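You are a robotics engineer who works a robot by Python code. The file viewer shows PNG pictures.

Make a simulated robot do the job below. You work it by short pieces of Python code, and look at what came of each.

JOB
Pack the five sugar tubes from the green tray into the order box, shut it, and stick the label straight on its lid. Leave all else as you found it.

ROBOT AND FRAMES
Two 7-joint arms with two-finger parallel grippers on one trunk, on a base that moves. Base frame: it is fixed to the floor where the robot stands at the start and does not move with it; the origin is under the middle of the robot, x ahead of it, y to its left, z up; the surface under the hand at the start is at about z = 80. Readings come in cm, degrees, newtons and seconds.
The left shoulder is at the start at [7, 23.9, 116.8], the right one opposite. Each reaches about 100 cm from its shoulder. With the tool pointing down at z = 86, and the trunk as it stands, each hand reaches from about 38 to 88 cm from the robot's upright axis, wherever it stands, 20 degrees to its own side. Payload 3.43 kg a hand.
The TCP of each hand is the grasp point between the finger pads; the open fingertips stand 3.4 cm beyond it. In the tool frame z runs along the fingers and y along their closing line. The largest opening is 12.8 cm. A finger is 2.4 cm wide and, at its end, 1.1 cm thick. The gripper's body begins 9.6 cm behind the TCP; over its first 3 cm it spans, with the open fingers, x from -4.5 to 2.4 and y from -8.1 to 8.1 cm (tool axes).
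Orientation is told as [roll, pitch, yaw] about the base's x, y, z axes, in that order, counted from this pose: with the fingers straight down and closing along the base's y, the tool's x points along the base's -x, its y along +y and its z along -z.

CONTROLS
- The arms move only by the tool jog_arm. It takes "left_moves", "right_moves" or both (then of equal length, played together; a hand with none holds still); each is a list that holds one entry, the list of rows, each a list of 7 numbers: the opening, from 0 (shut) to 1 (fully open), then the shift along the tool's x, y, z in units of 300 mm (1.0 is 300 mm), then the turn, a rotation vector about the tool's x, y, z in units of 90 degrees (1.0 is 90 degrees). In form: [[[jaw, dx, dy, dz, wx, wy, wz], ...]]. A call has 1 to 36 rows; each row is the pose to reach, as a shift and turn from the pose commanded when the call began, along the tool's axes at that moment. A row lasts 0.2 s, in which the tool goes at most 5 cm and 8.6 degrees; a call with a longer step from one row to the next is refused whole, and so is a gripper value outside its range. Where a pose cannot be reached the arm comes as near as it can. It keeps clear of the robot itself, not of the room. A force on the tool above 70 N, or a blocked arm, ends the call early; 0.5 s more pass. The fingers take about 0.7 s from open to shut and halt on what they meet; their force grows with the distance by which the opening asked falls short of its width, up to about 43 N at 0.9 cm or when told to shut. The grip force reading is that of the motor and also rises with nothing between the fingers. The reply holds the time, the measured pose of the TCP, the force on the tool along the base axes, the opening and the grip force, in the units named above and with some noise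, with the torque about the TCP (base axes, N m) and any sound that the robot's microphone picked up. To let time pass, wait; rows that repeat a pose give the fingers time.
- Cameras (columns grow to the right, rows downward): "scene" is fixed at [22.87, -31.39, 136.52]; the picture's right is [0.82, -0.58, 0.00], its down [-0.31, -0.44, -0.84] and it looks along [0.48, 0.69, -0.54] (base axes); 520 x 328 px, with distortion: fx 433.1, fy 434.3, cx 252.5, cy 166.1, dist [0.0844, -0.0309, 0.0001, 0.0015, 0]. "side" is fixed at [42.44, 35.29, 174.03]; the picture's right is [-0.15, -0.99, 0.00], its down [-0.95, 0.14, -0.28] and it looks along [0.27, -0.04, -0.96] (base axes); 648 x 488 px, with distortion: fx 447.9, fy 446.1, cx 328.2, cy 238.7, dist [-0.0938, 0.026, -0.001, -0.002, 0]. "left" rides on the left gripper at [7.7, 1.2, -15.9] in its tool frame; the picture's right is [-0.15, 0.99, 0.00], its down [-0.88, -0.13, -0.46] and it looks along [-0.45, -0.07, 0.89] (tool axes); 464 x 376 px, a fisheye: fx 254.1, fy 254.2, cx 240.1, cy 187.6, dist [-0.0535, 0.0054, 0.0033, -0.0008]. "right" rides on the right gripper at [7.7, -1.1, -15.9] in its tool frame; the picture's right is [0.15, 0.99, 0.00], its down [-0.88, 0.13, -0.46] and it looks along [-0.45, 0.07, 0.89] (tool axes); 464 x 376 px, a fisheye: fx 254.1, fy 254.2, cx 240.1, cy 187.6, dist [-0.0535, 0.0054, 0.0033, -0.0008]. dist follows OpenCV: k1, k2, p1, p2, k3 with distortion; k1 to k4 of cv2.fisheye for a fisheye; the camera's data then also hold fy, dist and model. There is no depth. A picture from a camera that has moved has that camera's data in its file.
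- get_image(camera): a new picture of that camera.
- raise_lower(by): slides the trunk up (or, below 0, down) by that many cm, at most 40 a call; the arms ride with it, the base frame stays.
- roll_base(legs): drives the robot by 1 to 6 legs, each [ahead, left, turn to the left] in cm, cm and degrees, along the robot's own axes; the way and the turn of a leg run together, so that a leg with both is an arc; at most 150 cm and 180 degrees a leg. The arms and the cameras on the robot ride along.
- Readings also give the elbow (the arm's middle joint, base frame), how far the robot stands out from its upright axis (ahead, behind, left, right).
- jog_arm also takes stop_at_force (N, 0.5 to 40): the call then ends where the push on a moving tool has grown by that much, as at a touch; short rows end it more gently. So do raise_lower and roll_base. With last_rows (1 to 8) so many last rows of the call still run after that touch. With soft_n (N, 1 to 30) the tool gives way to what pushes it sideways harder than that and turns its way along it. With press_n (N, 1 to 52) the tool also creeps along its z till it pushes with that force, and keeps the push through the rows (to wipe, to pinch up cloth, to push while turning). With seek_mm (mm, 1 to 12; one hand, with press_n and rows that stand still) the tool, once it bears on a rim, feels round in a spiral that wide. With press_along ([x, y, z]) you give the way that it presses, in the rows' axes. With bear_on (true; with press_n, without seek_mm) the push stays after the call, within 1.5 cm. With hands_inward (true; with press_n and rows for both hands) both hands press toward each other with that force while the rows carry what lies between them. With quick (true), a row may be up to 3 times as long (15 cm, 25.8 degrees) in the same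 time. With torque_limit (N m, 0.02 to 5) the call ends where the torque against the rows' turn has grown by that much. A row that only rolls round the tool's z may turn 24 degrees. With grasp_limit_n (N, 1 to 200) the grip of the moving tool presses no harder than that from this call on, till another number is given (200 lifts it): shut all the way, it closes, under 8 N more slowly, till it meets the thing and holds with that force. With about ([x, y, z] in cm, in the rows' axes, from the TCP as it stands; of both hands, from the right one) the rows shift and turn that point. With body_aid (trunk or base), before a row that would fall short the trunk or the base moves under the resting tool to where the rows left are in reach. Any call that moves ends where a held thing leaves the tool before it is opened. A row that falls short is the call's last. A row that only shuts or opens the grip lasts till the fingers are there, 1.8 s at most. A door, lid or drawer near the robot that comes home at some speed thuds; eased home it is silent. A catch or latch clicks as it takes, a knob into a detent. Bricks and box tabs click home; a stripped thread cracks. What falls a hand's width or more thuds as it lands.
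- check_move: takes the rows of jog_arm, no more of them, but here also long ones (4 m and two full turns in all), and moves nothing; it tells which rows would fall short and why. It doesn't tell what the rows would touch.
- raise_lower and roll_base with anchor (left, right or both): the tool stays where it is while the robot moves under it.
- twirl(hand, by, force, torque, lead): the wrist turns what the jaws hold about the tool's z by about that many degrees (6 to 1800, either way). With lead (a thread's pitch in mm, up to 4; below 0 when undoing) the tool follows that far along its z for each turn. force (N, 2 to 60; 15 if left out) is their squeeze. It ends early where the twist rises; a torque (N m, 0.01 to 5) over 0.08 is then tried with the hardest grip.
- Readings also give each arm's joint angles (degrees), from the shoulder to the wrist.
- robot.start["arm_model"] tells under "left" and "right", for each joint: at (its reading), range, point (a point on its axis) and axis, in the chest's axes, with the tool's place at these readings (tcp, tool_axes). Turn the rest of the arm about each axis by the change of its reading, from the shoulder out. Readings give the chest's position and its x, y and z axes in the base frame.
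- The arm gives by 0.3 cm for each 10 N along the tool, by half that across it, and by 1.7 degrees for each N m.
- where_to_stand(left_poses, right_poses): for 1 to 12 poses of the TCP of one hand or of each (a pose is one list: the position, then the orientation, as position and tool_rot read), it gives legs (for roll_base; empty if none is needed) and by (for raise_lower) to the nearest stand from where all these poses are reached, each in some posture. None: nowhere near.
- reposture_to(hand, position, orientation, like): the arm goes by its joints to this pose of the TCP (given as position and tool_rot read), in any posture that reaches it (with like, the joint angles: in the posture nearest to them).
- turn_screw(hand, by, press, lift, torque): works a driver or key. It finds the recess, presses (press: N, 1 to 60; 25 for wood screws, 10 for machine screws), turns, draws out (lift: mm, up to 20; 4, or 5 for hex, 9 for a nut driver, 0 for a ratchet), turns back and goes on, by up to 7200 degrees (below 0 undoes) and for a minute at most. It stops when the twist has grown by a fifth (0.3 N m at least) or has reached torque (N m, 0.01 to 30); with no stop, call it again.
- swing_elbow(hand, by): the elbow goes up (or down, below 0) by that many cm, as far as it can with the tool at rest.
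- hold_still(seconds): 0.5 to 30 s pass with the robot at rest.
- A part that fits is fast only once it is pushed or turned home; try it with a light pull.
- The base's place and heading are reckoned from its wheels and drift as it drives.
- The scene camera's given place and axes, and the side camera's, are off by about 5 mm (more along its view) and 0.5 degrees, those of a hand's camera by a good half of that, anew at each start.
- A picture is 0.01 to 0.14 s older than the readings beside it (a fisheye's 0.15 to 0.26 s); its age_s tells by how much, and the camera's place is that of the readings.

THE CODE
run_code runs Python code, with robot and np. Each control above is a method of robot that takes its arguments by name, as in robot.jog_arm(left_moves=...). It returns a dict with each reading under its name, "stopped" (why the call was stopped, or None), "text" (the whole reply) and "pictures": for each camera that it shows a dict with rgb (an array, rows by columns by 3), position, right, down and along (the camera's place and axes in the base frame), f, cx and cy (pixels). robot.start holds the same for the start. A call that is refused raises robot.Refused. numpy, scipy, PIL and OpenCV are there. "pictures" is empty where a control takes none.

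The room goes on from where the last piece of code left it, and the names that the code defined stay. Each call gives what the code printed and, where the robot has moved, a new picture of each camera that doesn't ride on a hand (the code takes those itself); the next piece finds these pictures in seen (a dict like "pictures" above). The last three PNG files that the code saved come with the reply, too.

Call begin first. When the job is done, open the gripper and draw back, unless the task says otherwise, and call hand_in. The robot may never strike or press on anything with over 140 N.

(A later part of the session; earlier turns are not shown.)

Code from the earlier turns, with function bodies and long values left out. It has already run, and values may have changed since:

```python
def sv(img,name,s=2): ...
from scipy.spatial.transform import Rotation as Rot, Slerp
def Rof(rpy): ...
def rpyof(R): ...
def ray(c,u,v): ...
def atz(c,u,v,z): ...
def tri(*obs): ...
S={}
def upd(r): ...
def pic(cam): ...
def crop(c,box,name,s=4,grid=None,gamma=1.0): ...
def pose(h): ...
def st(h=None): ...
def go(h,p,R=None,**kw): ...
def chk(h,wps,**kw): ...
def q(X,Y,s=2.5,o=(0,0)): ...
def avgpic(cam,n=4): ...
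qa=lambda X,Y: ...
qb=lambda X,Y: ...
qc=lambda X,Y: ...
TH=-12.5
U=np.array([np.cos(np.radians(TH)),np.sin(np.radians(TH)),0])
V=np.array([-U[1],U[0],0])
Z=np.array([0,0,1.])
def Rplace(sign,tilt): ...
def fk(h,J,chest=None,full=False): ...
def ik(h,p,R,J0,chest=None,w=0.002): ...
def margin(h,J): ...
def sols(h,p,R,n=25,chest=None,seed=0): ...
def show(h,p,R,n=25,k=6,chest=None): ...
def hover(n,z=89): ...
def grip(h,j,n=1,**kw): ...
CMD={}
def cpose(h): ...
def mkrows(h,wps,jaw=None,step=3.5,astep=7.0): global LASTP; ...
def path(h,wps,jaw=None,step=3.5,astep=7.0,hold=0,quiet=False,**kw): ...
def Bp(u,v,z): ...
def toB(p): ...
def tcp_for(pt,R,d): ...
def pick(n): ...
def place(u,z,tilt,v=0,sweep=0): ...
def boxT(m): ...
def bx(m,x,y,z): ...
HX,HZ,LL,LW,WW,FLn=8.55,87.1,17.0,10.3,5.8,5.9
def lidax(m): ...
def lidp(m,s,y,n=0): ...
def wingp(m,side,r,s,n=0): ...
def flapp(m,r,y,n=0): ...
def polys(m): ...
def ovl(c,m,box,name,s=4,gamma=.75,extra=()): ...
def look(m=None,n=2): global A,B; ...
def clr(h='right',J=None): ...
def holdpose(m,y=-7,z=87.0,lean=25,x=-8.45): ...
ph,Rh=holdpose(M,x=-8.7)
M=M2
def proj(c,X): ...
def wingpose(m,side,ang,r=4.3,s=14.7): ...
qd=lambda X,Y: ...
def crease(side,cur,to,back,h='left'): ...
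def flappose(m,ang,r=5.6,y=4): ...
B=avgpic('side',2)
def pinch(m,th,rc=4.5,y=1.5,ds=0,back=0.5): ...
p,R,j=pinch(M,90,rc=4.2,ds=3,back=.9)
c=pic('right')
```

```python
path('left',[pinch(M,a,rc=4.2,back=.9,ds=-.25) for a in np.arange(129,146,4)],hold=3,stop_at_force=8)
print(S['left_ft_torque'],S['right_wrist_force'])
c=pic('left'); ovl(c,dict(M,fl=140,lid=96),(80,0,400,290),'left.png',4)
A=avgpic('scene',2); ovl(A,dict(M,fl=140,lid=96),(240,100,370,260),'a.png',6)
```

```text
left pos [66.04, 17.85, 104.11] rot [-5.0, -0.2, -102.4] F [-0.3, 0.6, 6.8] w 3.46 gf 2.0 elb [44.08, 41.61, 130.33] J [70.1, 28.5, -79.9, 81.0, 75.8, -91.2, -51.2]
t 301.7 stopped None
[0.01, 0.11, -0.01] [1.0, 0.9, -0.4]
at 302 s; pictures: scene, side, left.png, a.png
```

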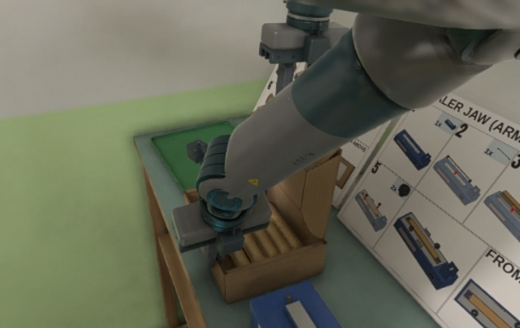

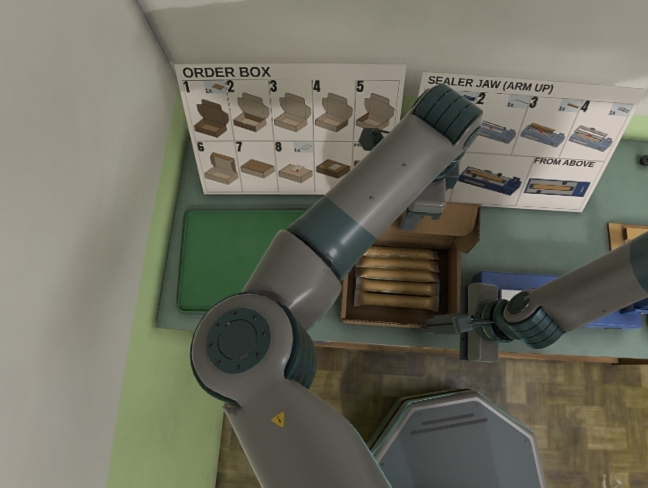

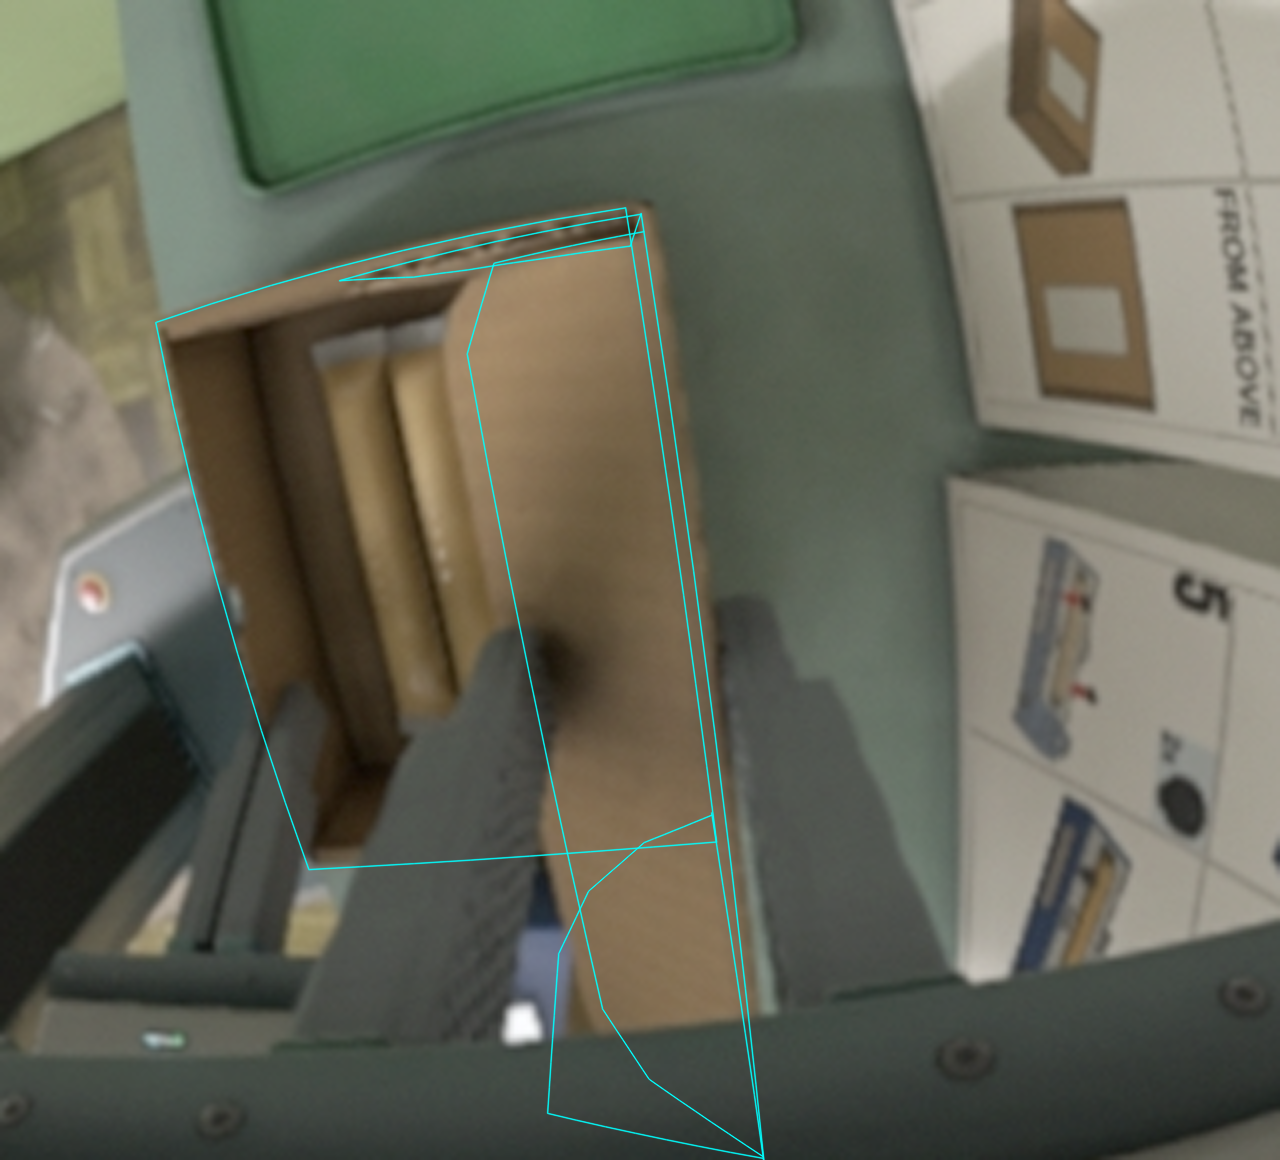

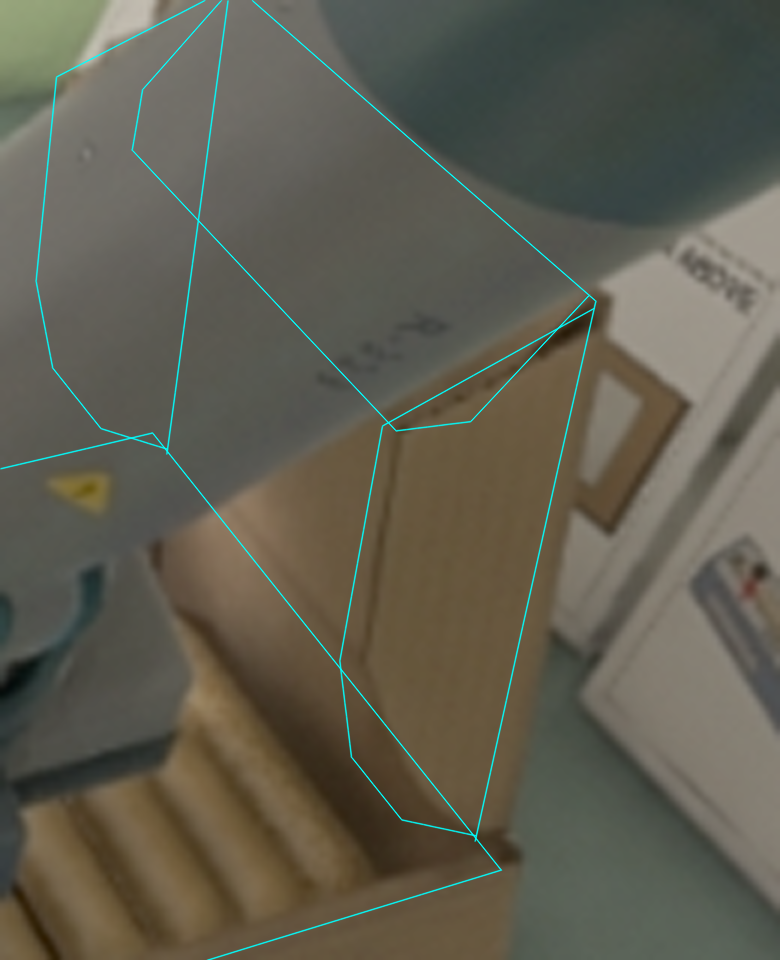

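```python
path('left',[pinch(M,a,rc=4.2,back=.9,ds=-.35) for a in (151,157)],hold=4,stop_at_force=8)
c=pic('left'); ovl(c,dict(M,fl=146,lid=96),(80,0,400,290),'a.png',3)
path('left',[pinch(M,a,rc=4.2,back=.9) for a in np.arange(145,89,-8)]+[pinch(M,90,rc=4.2,back=.9,ds=d) for d in(1.5,3,5)],hold=2)
M.update(fl=105,lid=95)
c=pic('left'); ovl(c,M,(80,0,400,290),'left.png',3)
```

```text
left pos [66.46, 17.68, 103.67] rot [-5.0, -0.2, -102.5] F [-1.3, 0.5, 11.4] w 3.01 gf 12.8 elb [44.44, 40.88, 130.24] J [70.0, 27.9, -79.9, 79.4, 75.8, -91.0, -52.2]
t 303.1 stopped None
left pos [66.02, 17.88, 112.73] rot [-4.5, -0.1, -102.4] F [0.5, -0.4, -0.6] w 5.04 gf 0.1 elb [44.87, 42.53, 134.48] J [76.0, 29.9, -77.3, 85.7, 80.2, -97.8, -48.1]
t 305.8 stopped None
at 306 s; pictures: scene, side, a.png, left.png
```

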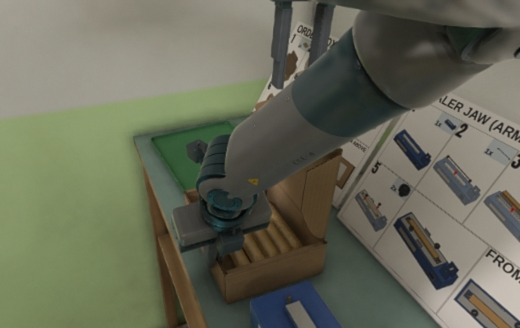

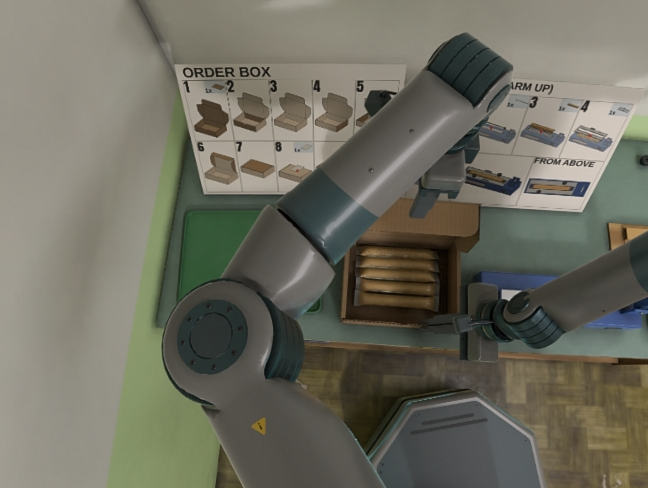

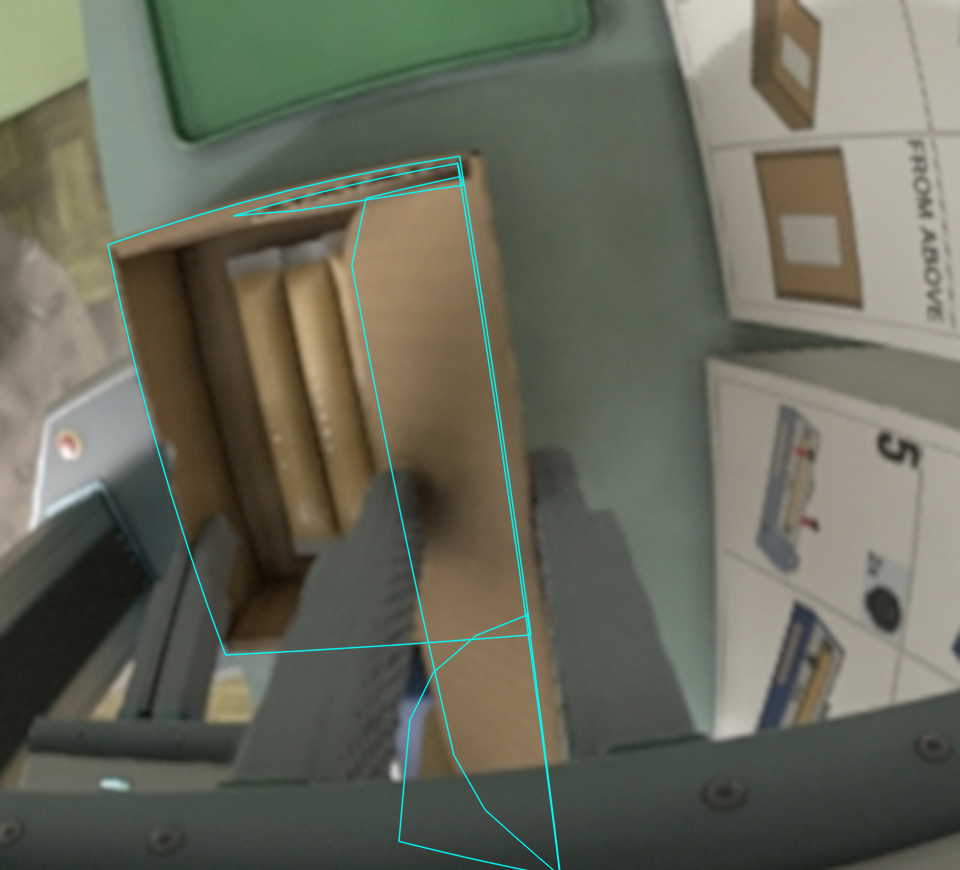

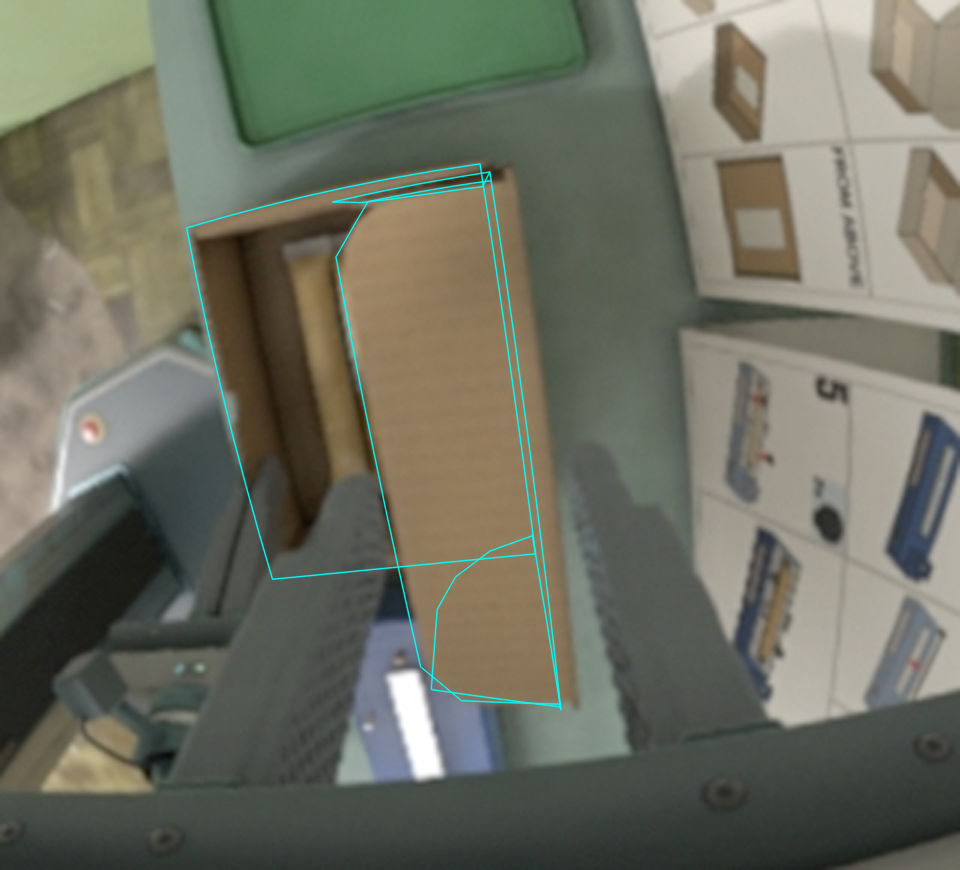

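```python
Rs_=Rot.from_rotvec(-U*np.radians(42)).as_matrix()@Rof([0,0,TH-90]); print(Rs_[:,2])
wp=[(Bp(6,16,113),Rof([0,0,TH-90])),(Bp(4,17,104),Rs_)]
chk('left',wp)
J,e=ik('left',wp[1][0],Rs_,S['left_joint angles']); print(J.round(),e,[x.round() for x in fk('left',J,full=True)[2][3:6]])
```

```text
[-0.14482637 -0.65326954 -0.74314483]
every row is in reach
[ 54.  45. -55.  62. 107. -87. -95.] 0.001306719498123317 [array([ 34.,  52., 126.]), array([ 45.,  53., 124.]), array([ 68.,  49., 122.])]
at 306 s; pictures: scene, side
```

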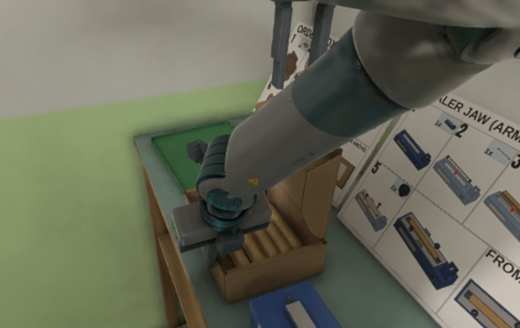

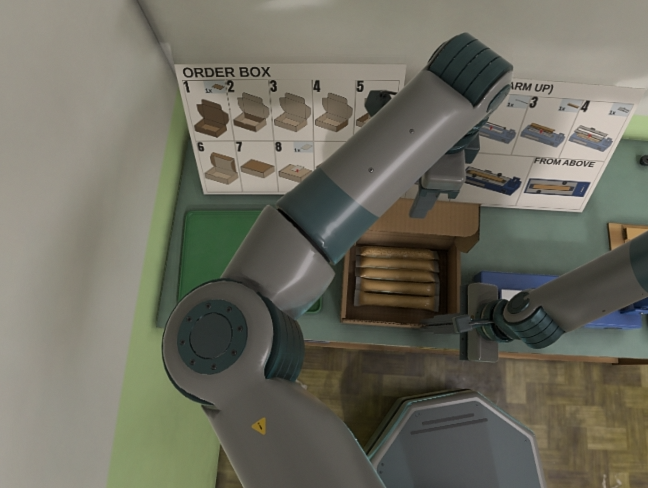

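```python
path('left',[(Bp(6,17,113),Rof([0,0,TH-90])),(Bp(6,18,103),Rs_)],jaw=1.0,step=2.5,astep=5,hold=2)
c=avgpic('left',2); LS=c; ovl(c,M,(140,60,340,270),'left.png',5); ovl(c,None,(140,60,340,270),'a.png',5); print(clr())
```

```text
left pos [66.61, 34.12, 102.89] rot [0.5, -42.2, -102.8] F [0.1, 0.4, 0.0] w 12.82 gf 0.0 elb [36.2, 51.24, 126.82] J [58.7, 43.2, -62.5, 55.3, 110.9, -85.9, -99.3]
t 309.6 stopped None
21.6
at 310 s; pictures: scene, side, left.png, a.png
```

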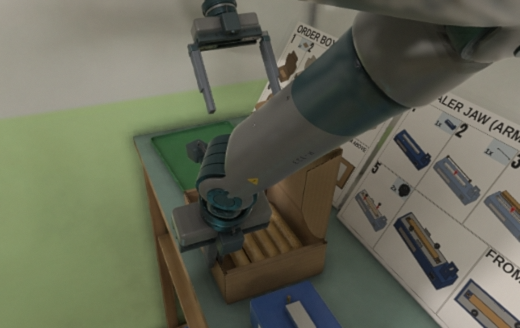

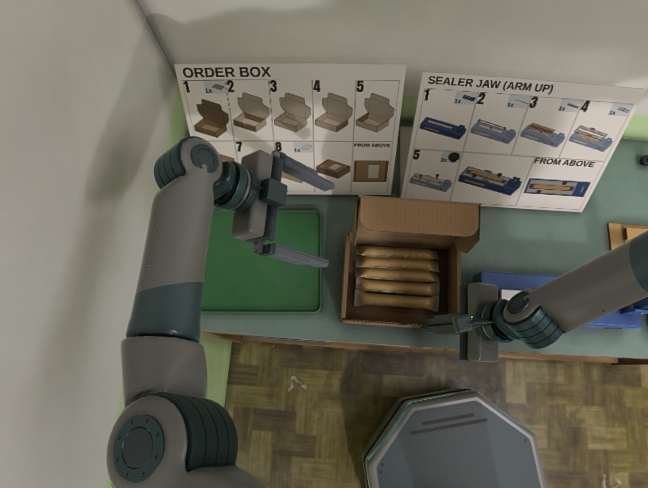

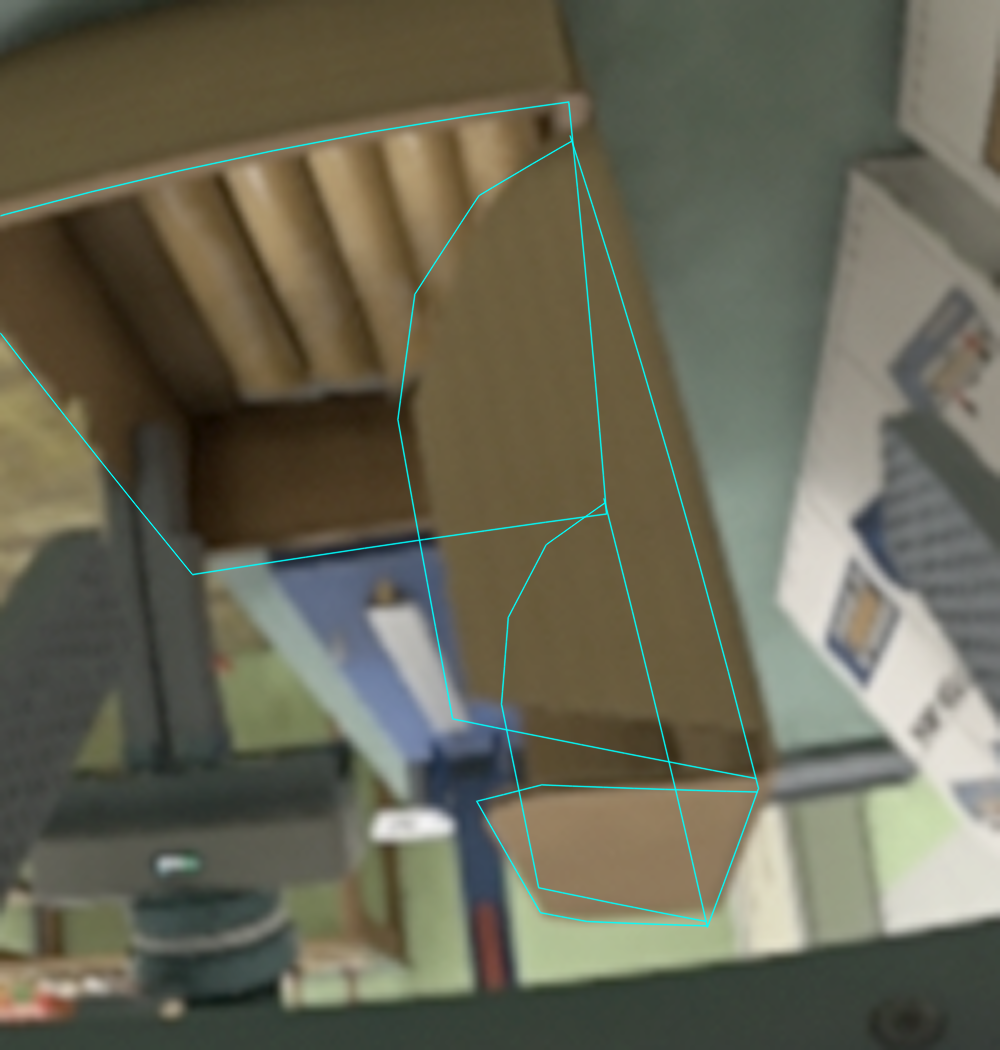

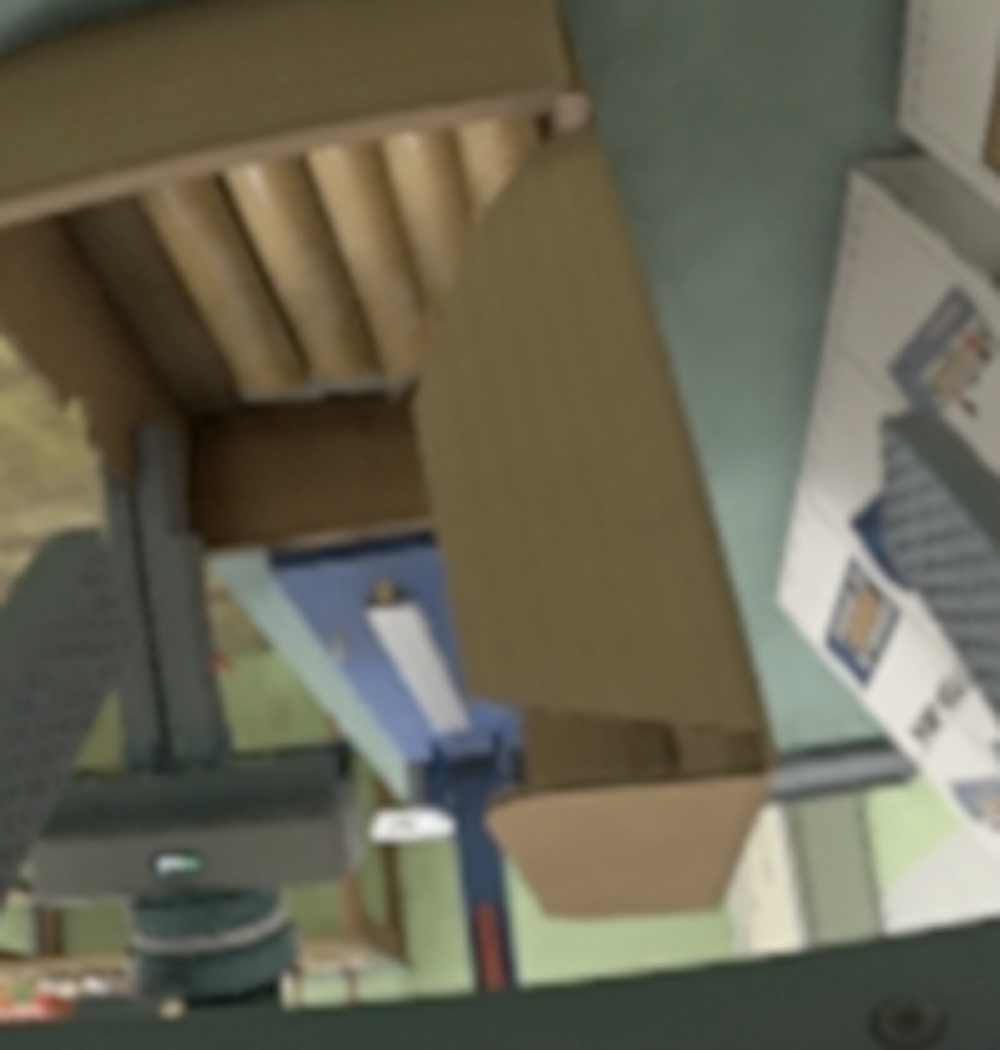

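```python
def atv(c,u_,v_,vv):
    o,d=ray(c,u_,v_); t=(vv-(o-Bp(0,0,0))@V)/(d@V); return toB(o+d*t)
qe=lambda X,Y:q(X,Y,5,(140,60))
for n,(X,Y,vv) in dict(corner=(772,776,10.4),flap_mid=(560,792,10.4),flap_tip=(490,822,8.4),far_corner=(718,908,-9.5),far_tip=(545,915,-7.7),hinge=(592,128,10.8),wingtop=(470,697,10.9),wingtop0=(765,728,10.9),wing2=(415,400,10.9),BLtop=(588,97,12.0)).items(): print(n,atv(LS,*qe(X,Y),vv))
```

```text
corner [ 10.39  10.4  103.76]
flap_mid [  6.24  10.4  103.5 ]
flap_tip [  4.63   8.4  103.46]
far_corner [ 10.48  -9.5  103.49]
far_tip [  4.59  -7.7  103.19]
hinge [ 9.14 10.8  86.99]
wingtop [  4.73  10.9  101.49]
wingtop0 [ 10.34  10.9  102.92]
wing2 [ 4.15 10.9  94.53]
BLtop [ 9.1  12.   87.03]
at 310 s; pictures: none, as the robot has not moved
```

```python
M.update(lid=94.8)
p,R,j=pinch(M,90,rc=4.55,ds=5,back=1.1)
path('left',[(Bp(6,18,113),Rof([0,0,TH-90])),(p,R)],jaw=j,step=2.5,astep=5,hold=2,quiet=True)
path('left',[pinch(M,90,rc=4.55,ds=d,back=1.1) for d in(4,3,2,1,0)]+[pinch(M,a,rc=4.55,back=1.1,ds=-.25) for a in np.arange(97,147,7)],hold=2,stop_at_force=12)
path('left',[pinch(M,a,rc=4.55,back=1.0,ds=d) for a,d in ((153,-.45),(160,-.6))],hold=4,stop_at_force=10)
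c=pic('left'); ovl(c,dict(M,fl=150,lid=96.5),(80,0,400,290),'b.png',3)
path('left',[pinch(M,a,rc=4.55,back=1.1) for a in np.arange(146,89,-8)]+[pinch(M,90,rc=4.55,back=1.1,ds=d) for d in(1.5,3,5)],hold=1,quiet=True)
path('left',[(Bp(6,17,113),Rof([0,0,TH-90])),(Bp(6,18,103),Rs_)],jaw=1.0,step=2.5,astep=5,hold=2,quiet=True)
c=avgpic('left',2); LS=c; ovl(c,None,(140,60,340,270),'a.png',5); print(clr())
```

```text
left pos [66.05, 17.7, 103.75] rot [-4.8, -0.3, -102.6] F [-0.7, -0.1, 3.2] w 3.75 gf 1.2 elb [43.97, 41.32, 130.27] J [70.4, 28.5, -80.9, 80.8, 76.2, -90.3, -51.2]
t 319.1 stopped None
left pos [66.14, 17.65, 103.46] rot [-5.0, 0.2, -102.5] F [-0.5, 0.1, 1.3] w 3.27 gf 12.3 elb [43.89, 41.28, 130.2] J [70.4, 28.0, -81.0, 80.1, 75.8, -90.5, -51.3]
t 320.2 stopped stopped in row 3 (left hand): the force on the tool changed by as much as was asked; the commanded pose now lies on the row's line, as far along as the tool got
21.7
at 327 s; pictures: scene, side, b.png, a.png
```

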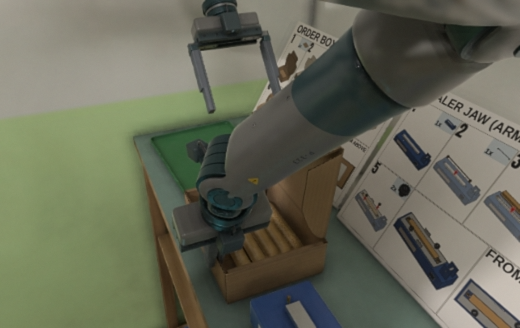

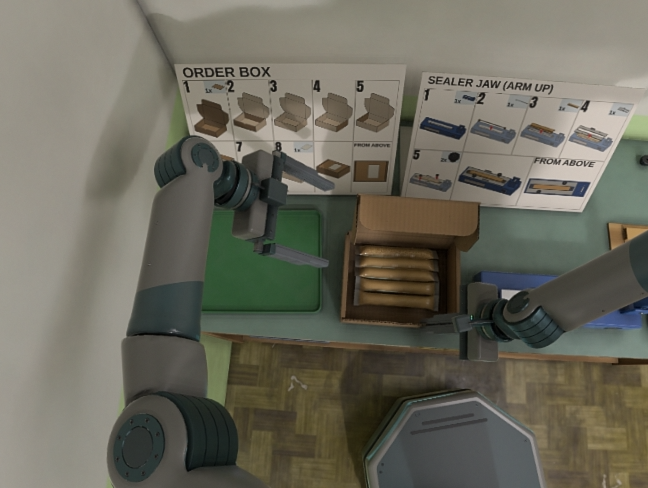

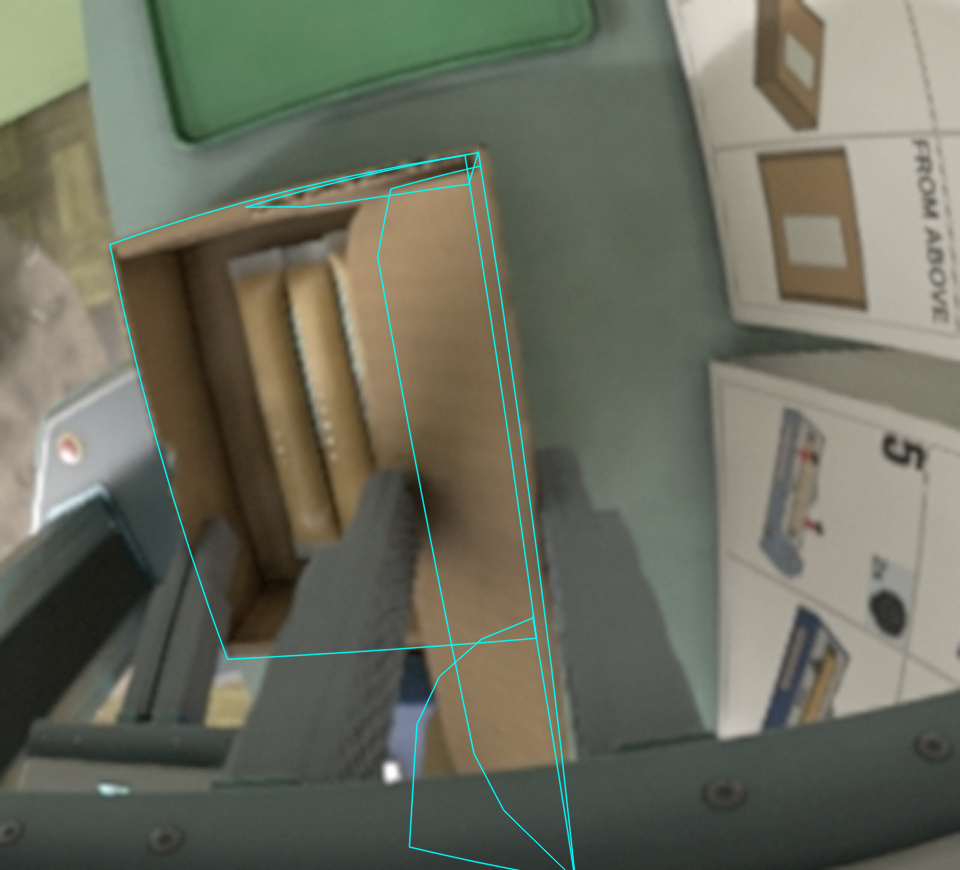

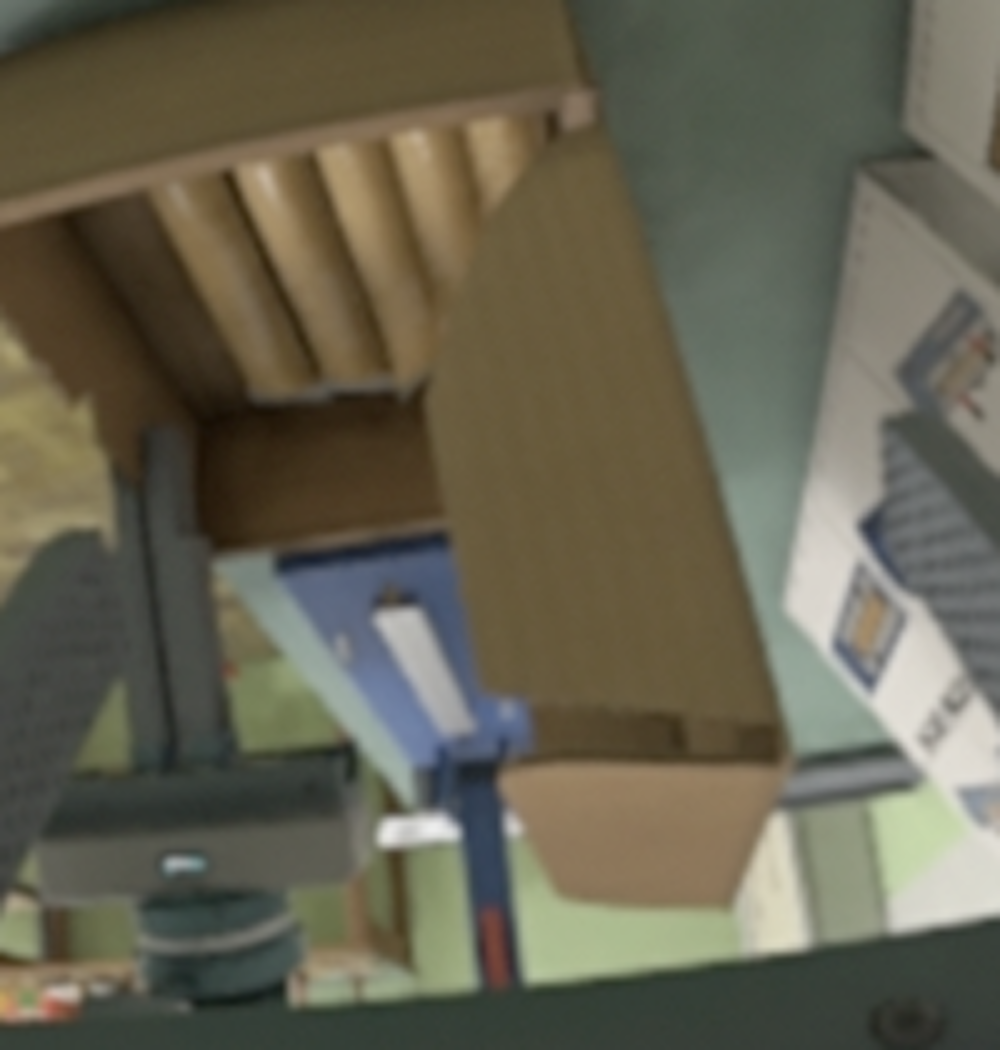

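```python
for n,(X,Y,vv) in dict(corner=(786,763,10.4),flap_mid=(560,760,10.4),flap_tip=(500,775,8.4),far_corner=(730,905,-9.5),far_tip=(560,895,-7.7),hinge=(602,128,10.8)).items(): print(n,atv(LS,*qe(X,Y),vv))
print(toB(S['right_position']))
CMD.pop('right',None)
grip('right',0.22,n=2)
p,R=pose('right')
go('right',p-R[:,2]*7,R,step=1.2); print(clr())
go('right',p-R[:,2]*20,R,step=2.5); print(clr())
path('right',[([41,-2,128],Rh),([38,-20,142],[0,0,-50]),([36,-42,146],[0,5,-20])]); print(clr())
look(dict(M,fl=103,lid=95))
```

```text
corner [ 10.77  10.4  103.71]
flap_mid [  6.39  10.4  103.  ]
flap_tip [  5.01   8.4  102.61]
far_corner [ 10.91  -9.5  103.58]
far_tip [  5.17  -7.7  102.69]
hinge [ 9.51 10.8  87.19]
[-8.47 -6.39 86.84]
right pos [47.03, 13.44, 86.85] rot [0.8, 24.8, -102.0] F [-0.3, 0.6, -0.5] w 2.87 gf 0.2 elb [48.58, -19.12, 133.48] J [80.0, -4.0, -138.4, 92.8, -138.9, 26.2, 57.2]
t 327.7 stopped None
right pos [46.39, 10.55, 93.47] rot [0.8, 24.8, -102.0] F [0.2, 1.3, -0.8] w 2.87 gf 0.1 elb [49.25, -25.52, 135.3] J [82.5, 5.6, -128.8, 105.2, -134.1, 36.0, 47.7]
t 329.4 stopped None
19.1
right pos [45.11, 5.28, 104.86] rot [0.6, 24.8, -102.1] F [-0.1, -0.6, -0.4] w 2.87 gf 0.0 elb [48.97, -32.85, 143.59] J [91.3, 15.4, -124.1, 120.9, -128.7, 41.7, 45.4]
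t 331.3 stopped None
22.3
right pos [35.88, -42.21, 145.99] rot [0.0, 5.2, -20.0] F [0.4, 0.7, -0.7] w 2.87 gf 0.1 elb [15.78, -64.96, 154.79] J [141.0, 75.8, -103.4, 121.8, -53.8, 114.9, -106.8]
t 337.0 stopped None
29.5
at 337 s; pictures: scene, side, a.png, b.png
```

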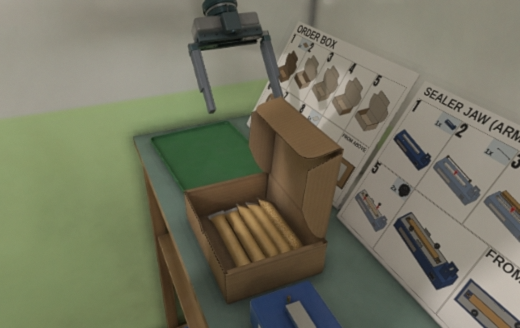

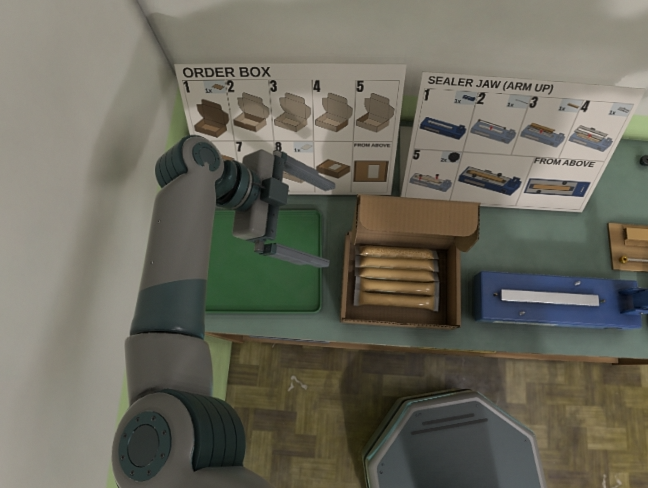

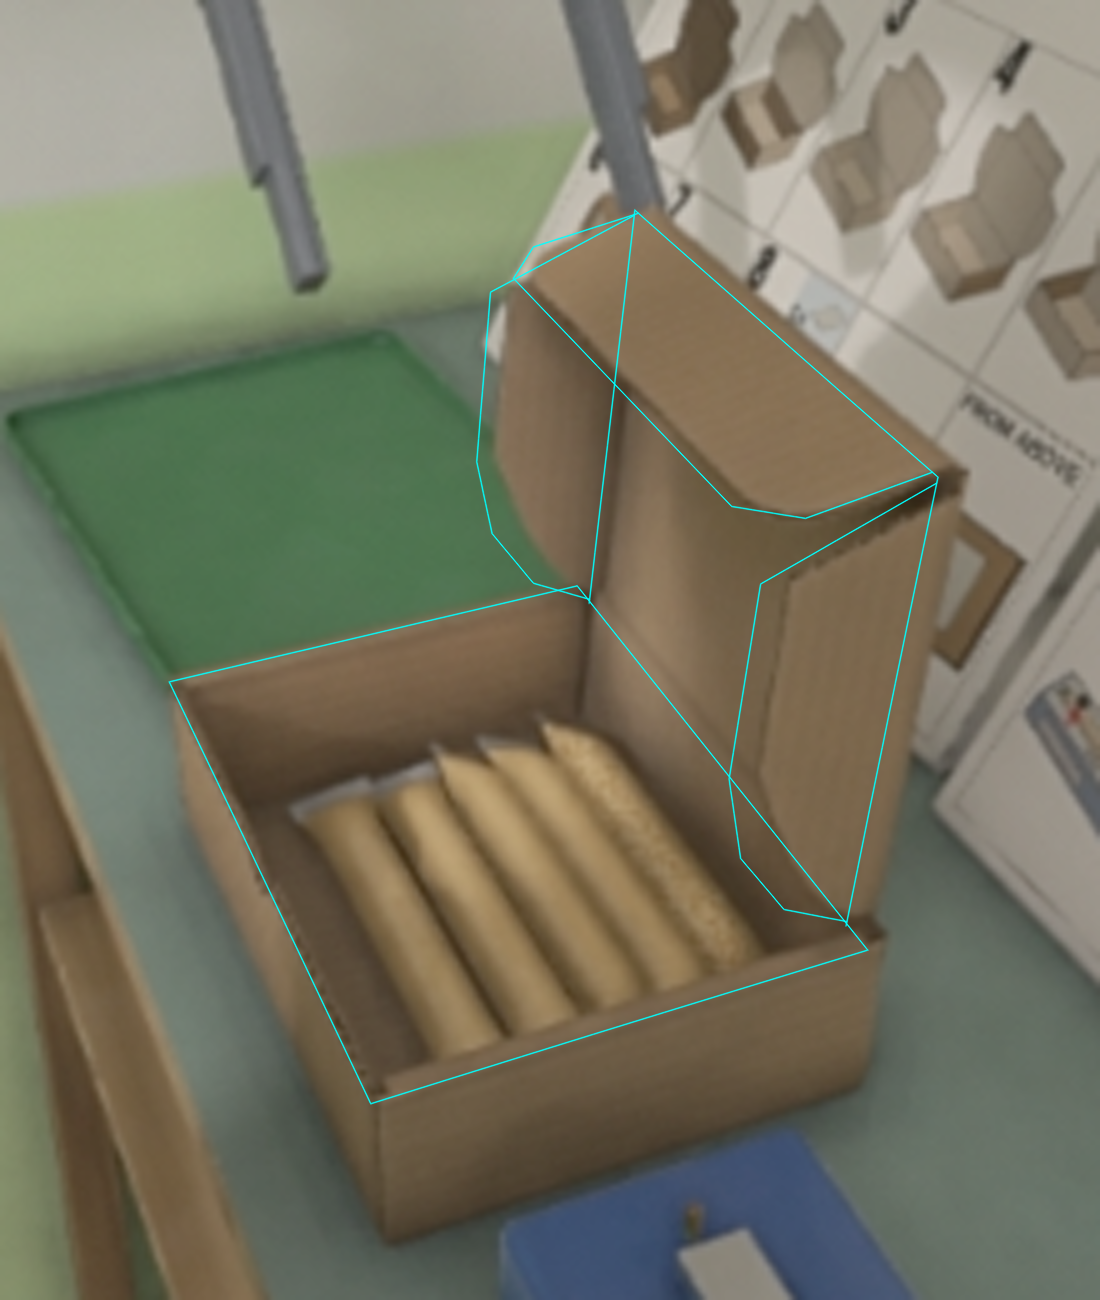

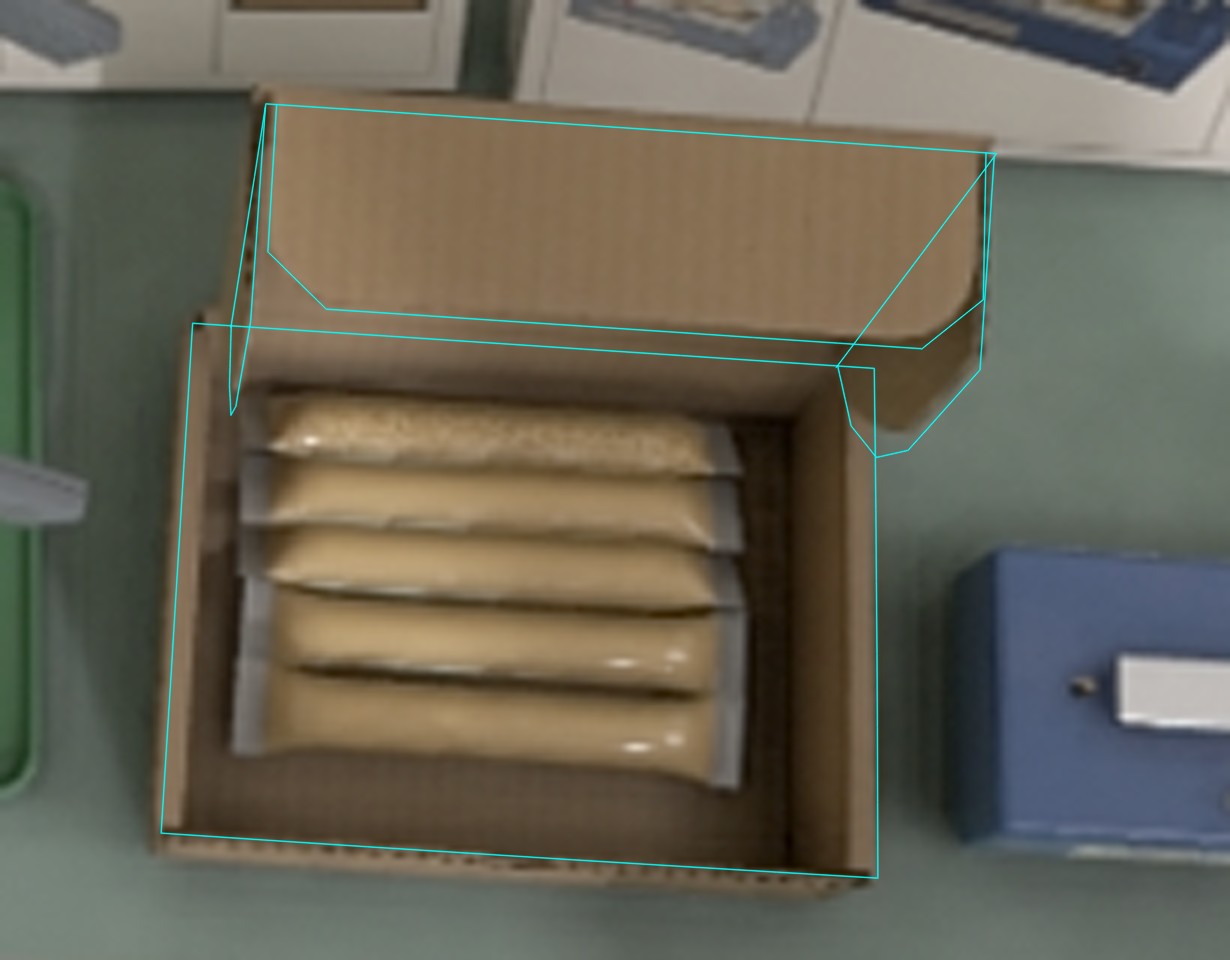

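```python
HX,LL,WW=8.8,16.7,5.3
M.update(u=0.15,v=0.55,fl=104,lid=94.5)
Rv=Rof([0,0,TH])
def push(m,a,s,n=-0.2,y=0):
    return lidp(dict(m,lid=a),s,y,n)+1.2*U+3.4*Z,Rv
p0=push(M,99,15.5)[0]
path('left',[(Bp(6,18,113),Rof([0,0,TH-90])),(Bp(10,8,114),Rv),(p0+[0,0,7],Rv)],jaw=0.75,step=2.5,astep=6,quiet=True)
go('left',p0,Rv,step=1,stop_at_force=3); assert S['stopped'] is None
path('left',[push(M,a,15.5-(90-min(a,90))*.012) for a in np.arange(96,64,-2.5)],hold=2,stop_at_force=6)
M['lid']=66
look(M,1); c=pic('left'); ovl(c,M,(0,0,464,376),'left.png',2)
```

```text
left pos [69.35, 15.72, 105.69] rot [0.1, -0.1, -12.4] F [0.0, 0.3, 0.1] w 9.55 gf 0.1 elb [44.54, 39.55, 130.24] J [67.8, 25.0, -74.4, 76.9, 68.9, -90.6, 36.6]
t 346.8 stopped None
left pos [60.87, 17.4, 104.4] rot [0.1, -0.3, -12.4] F [0.2, 1.0, 0.2] w 9.55 gf 0.1 elb [40.74, 45.06, 128.6] J [63.2, 33.7, -75.4, 96.5, 67.6, -91.2, 47.2]
t 350.9 stopped None
at 351 s; pictures: scene, side, a.png, b.png, left.png
```

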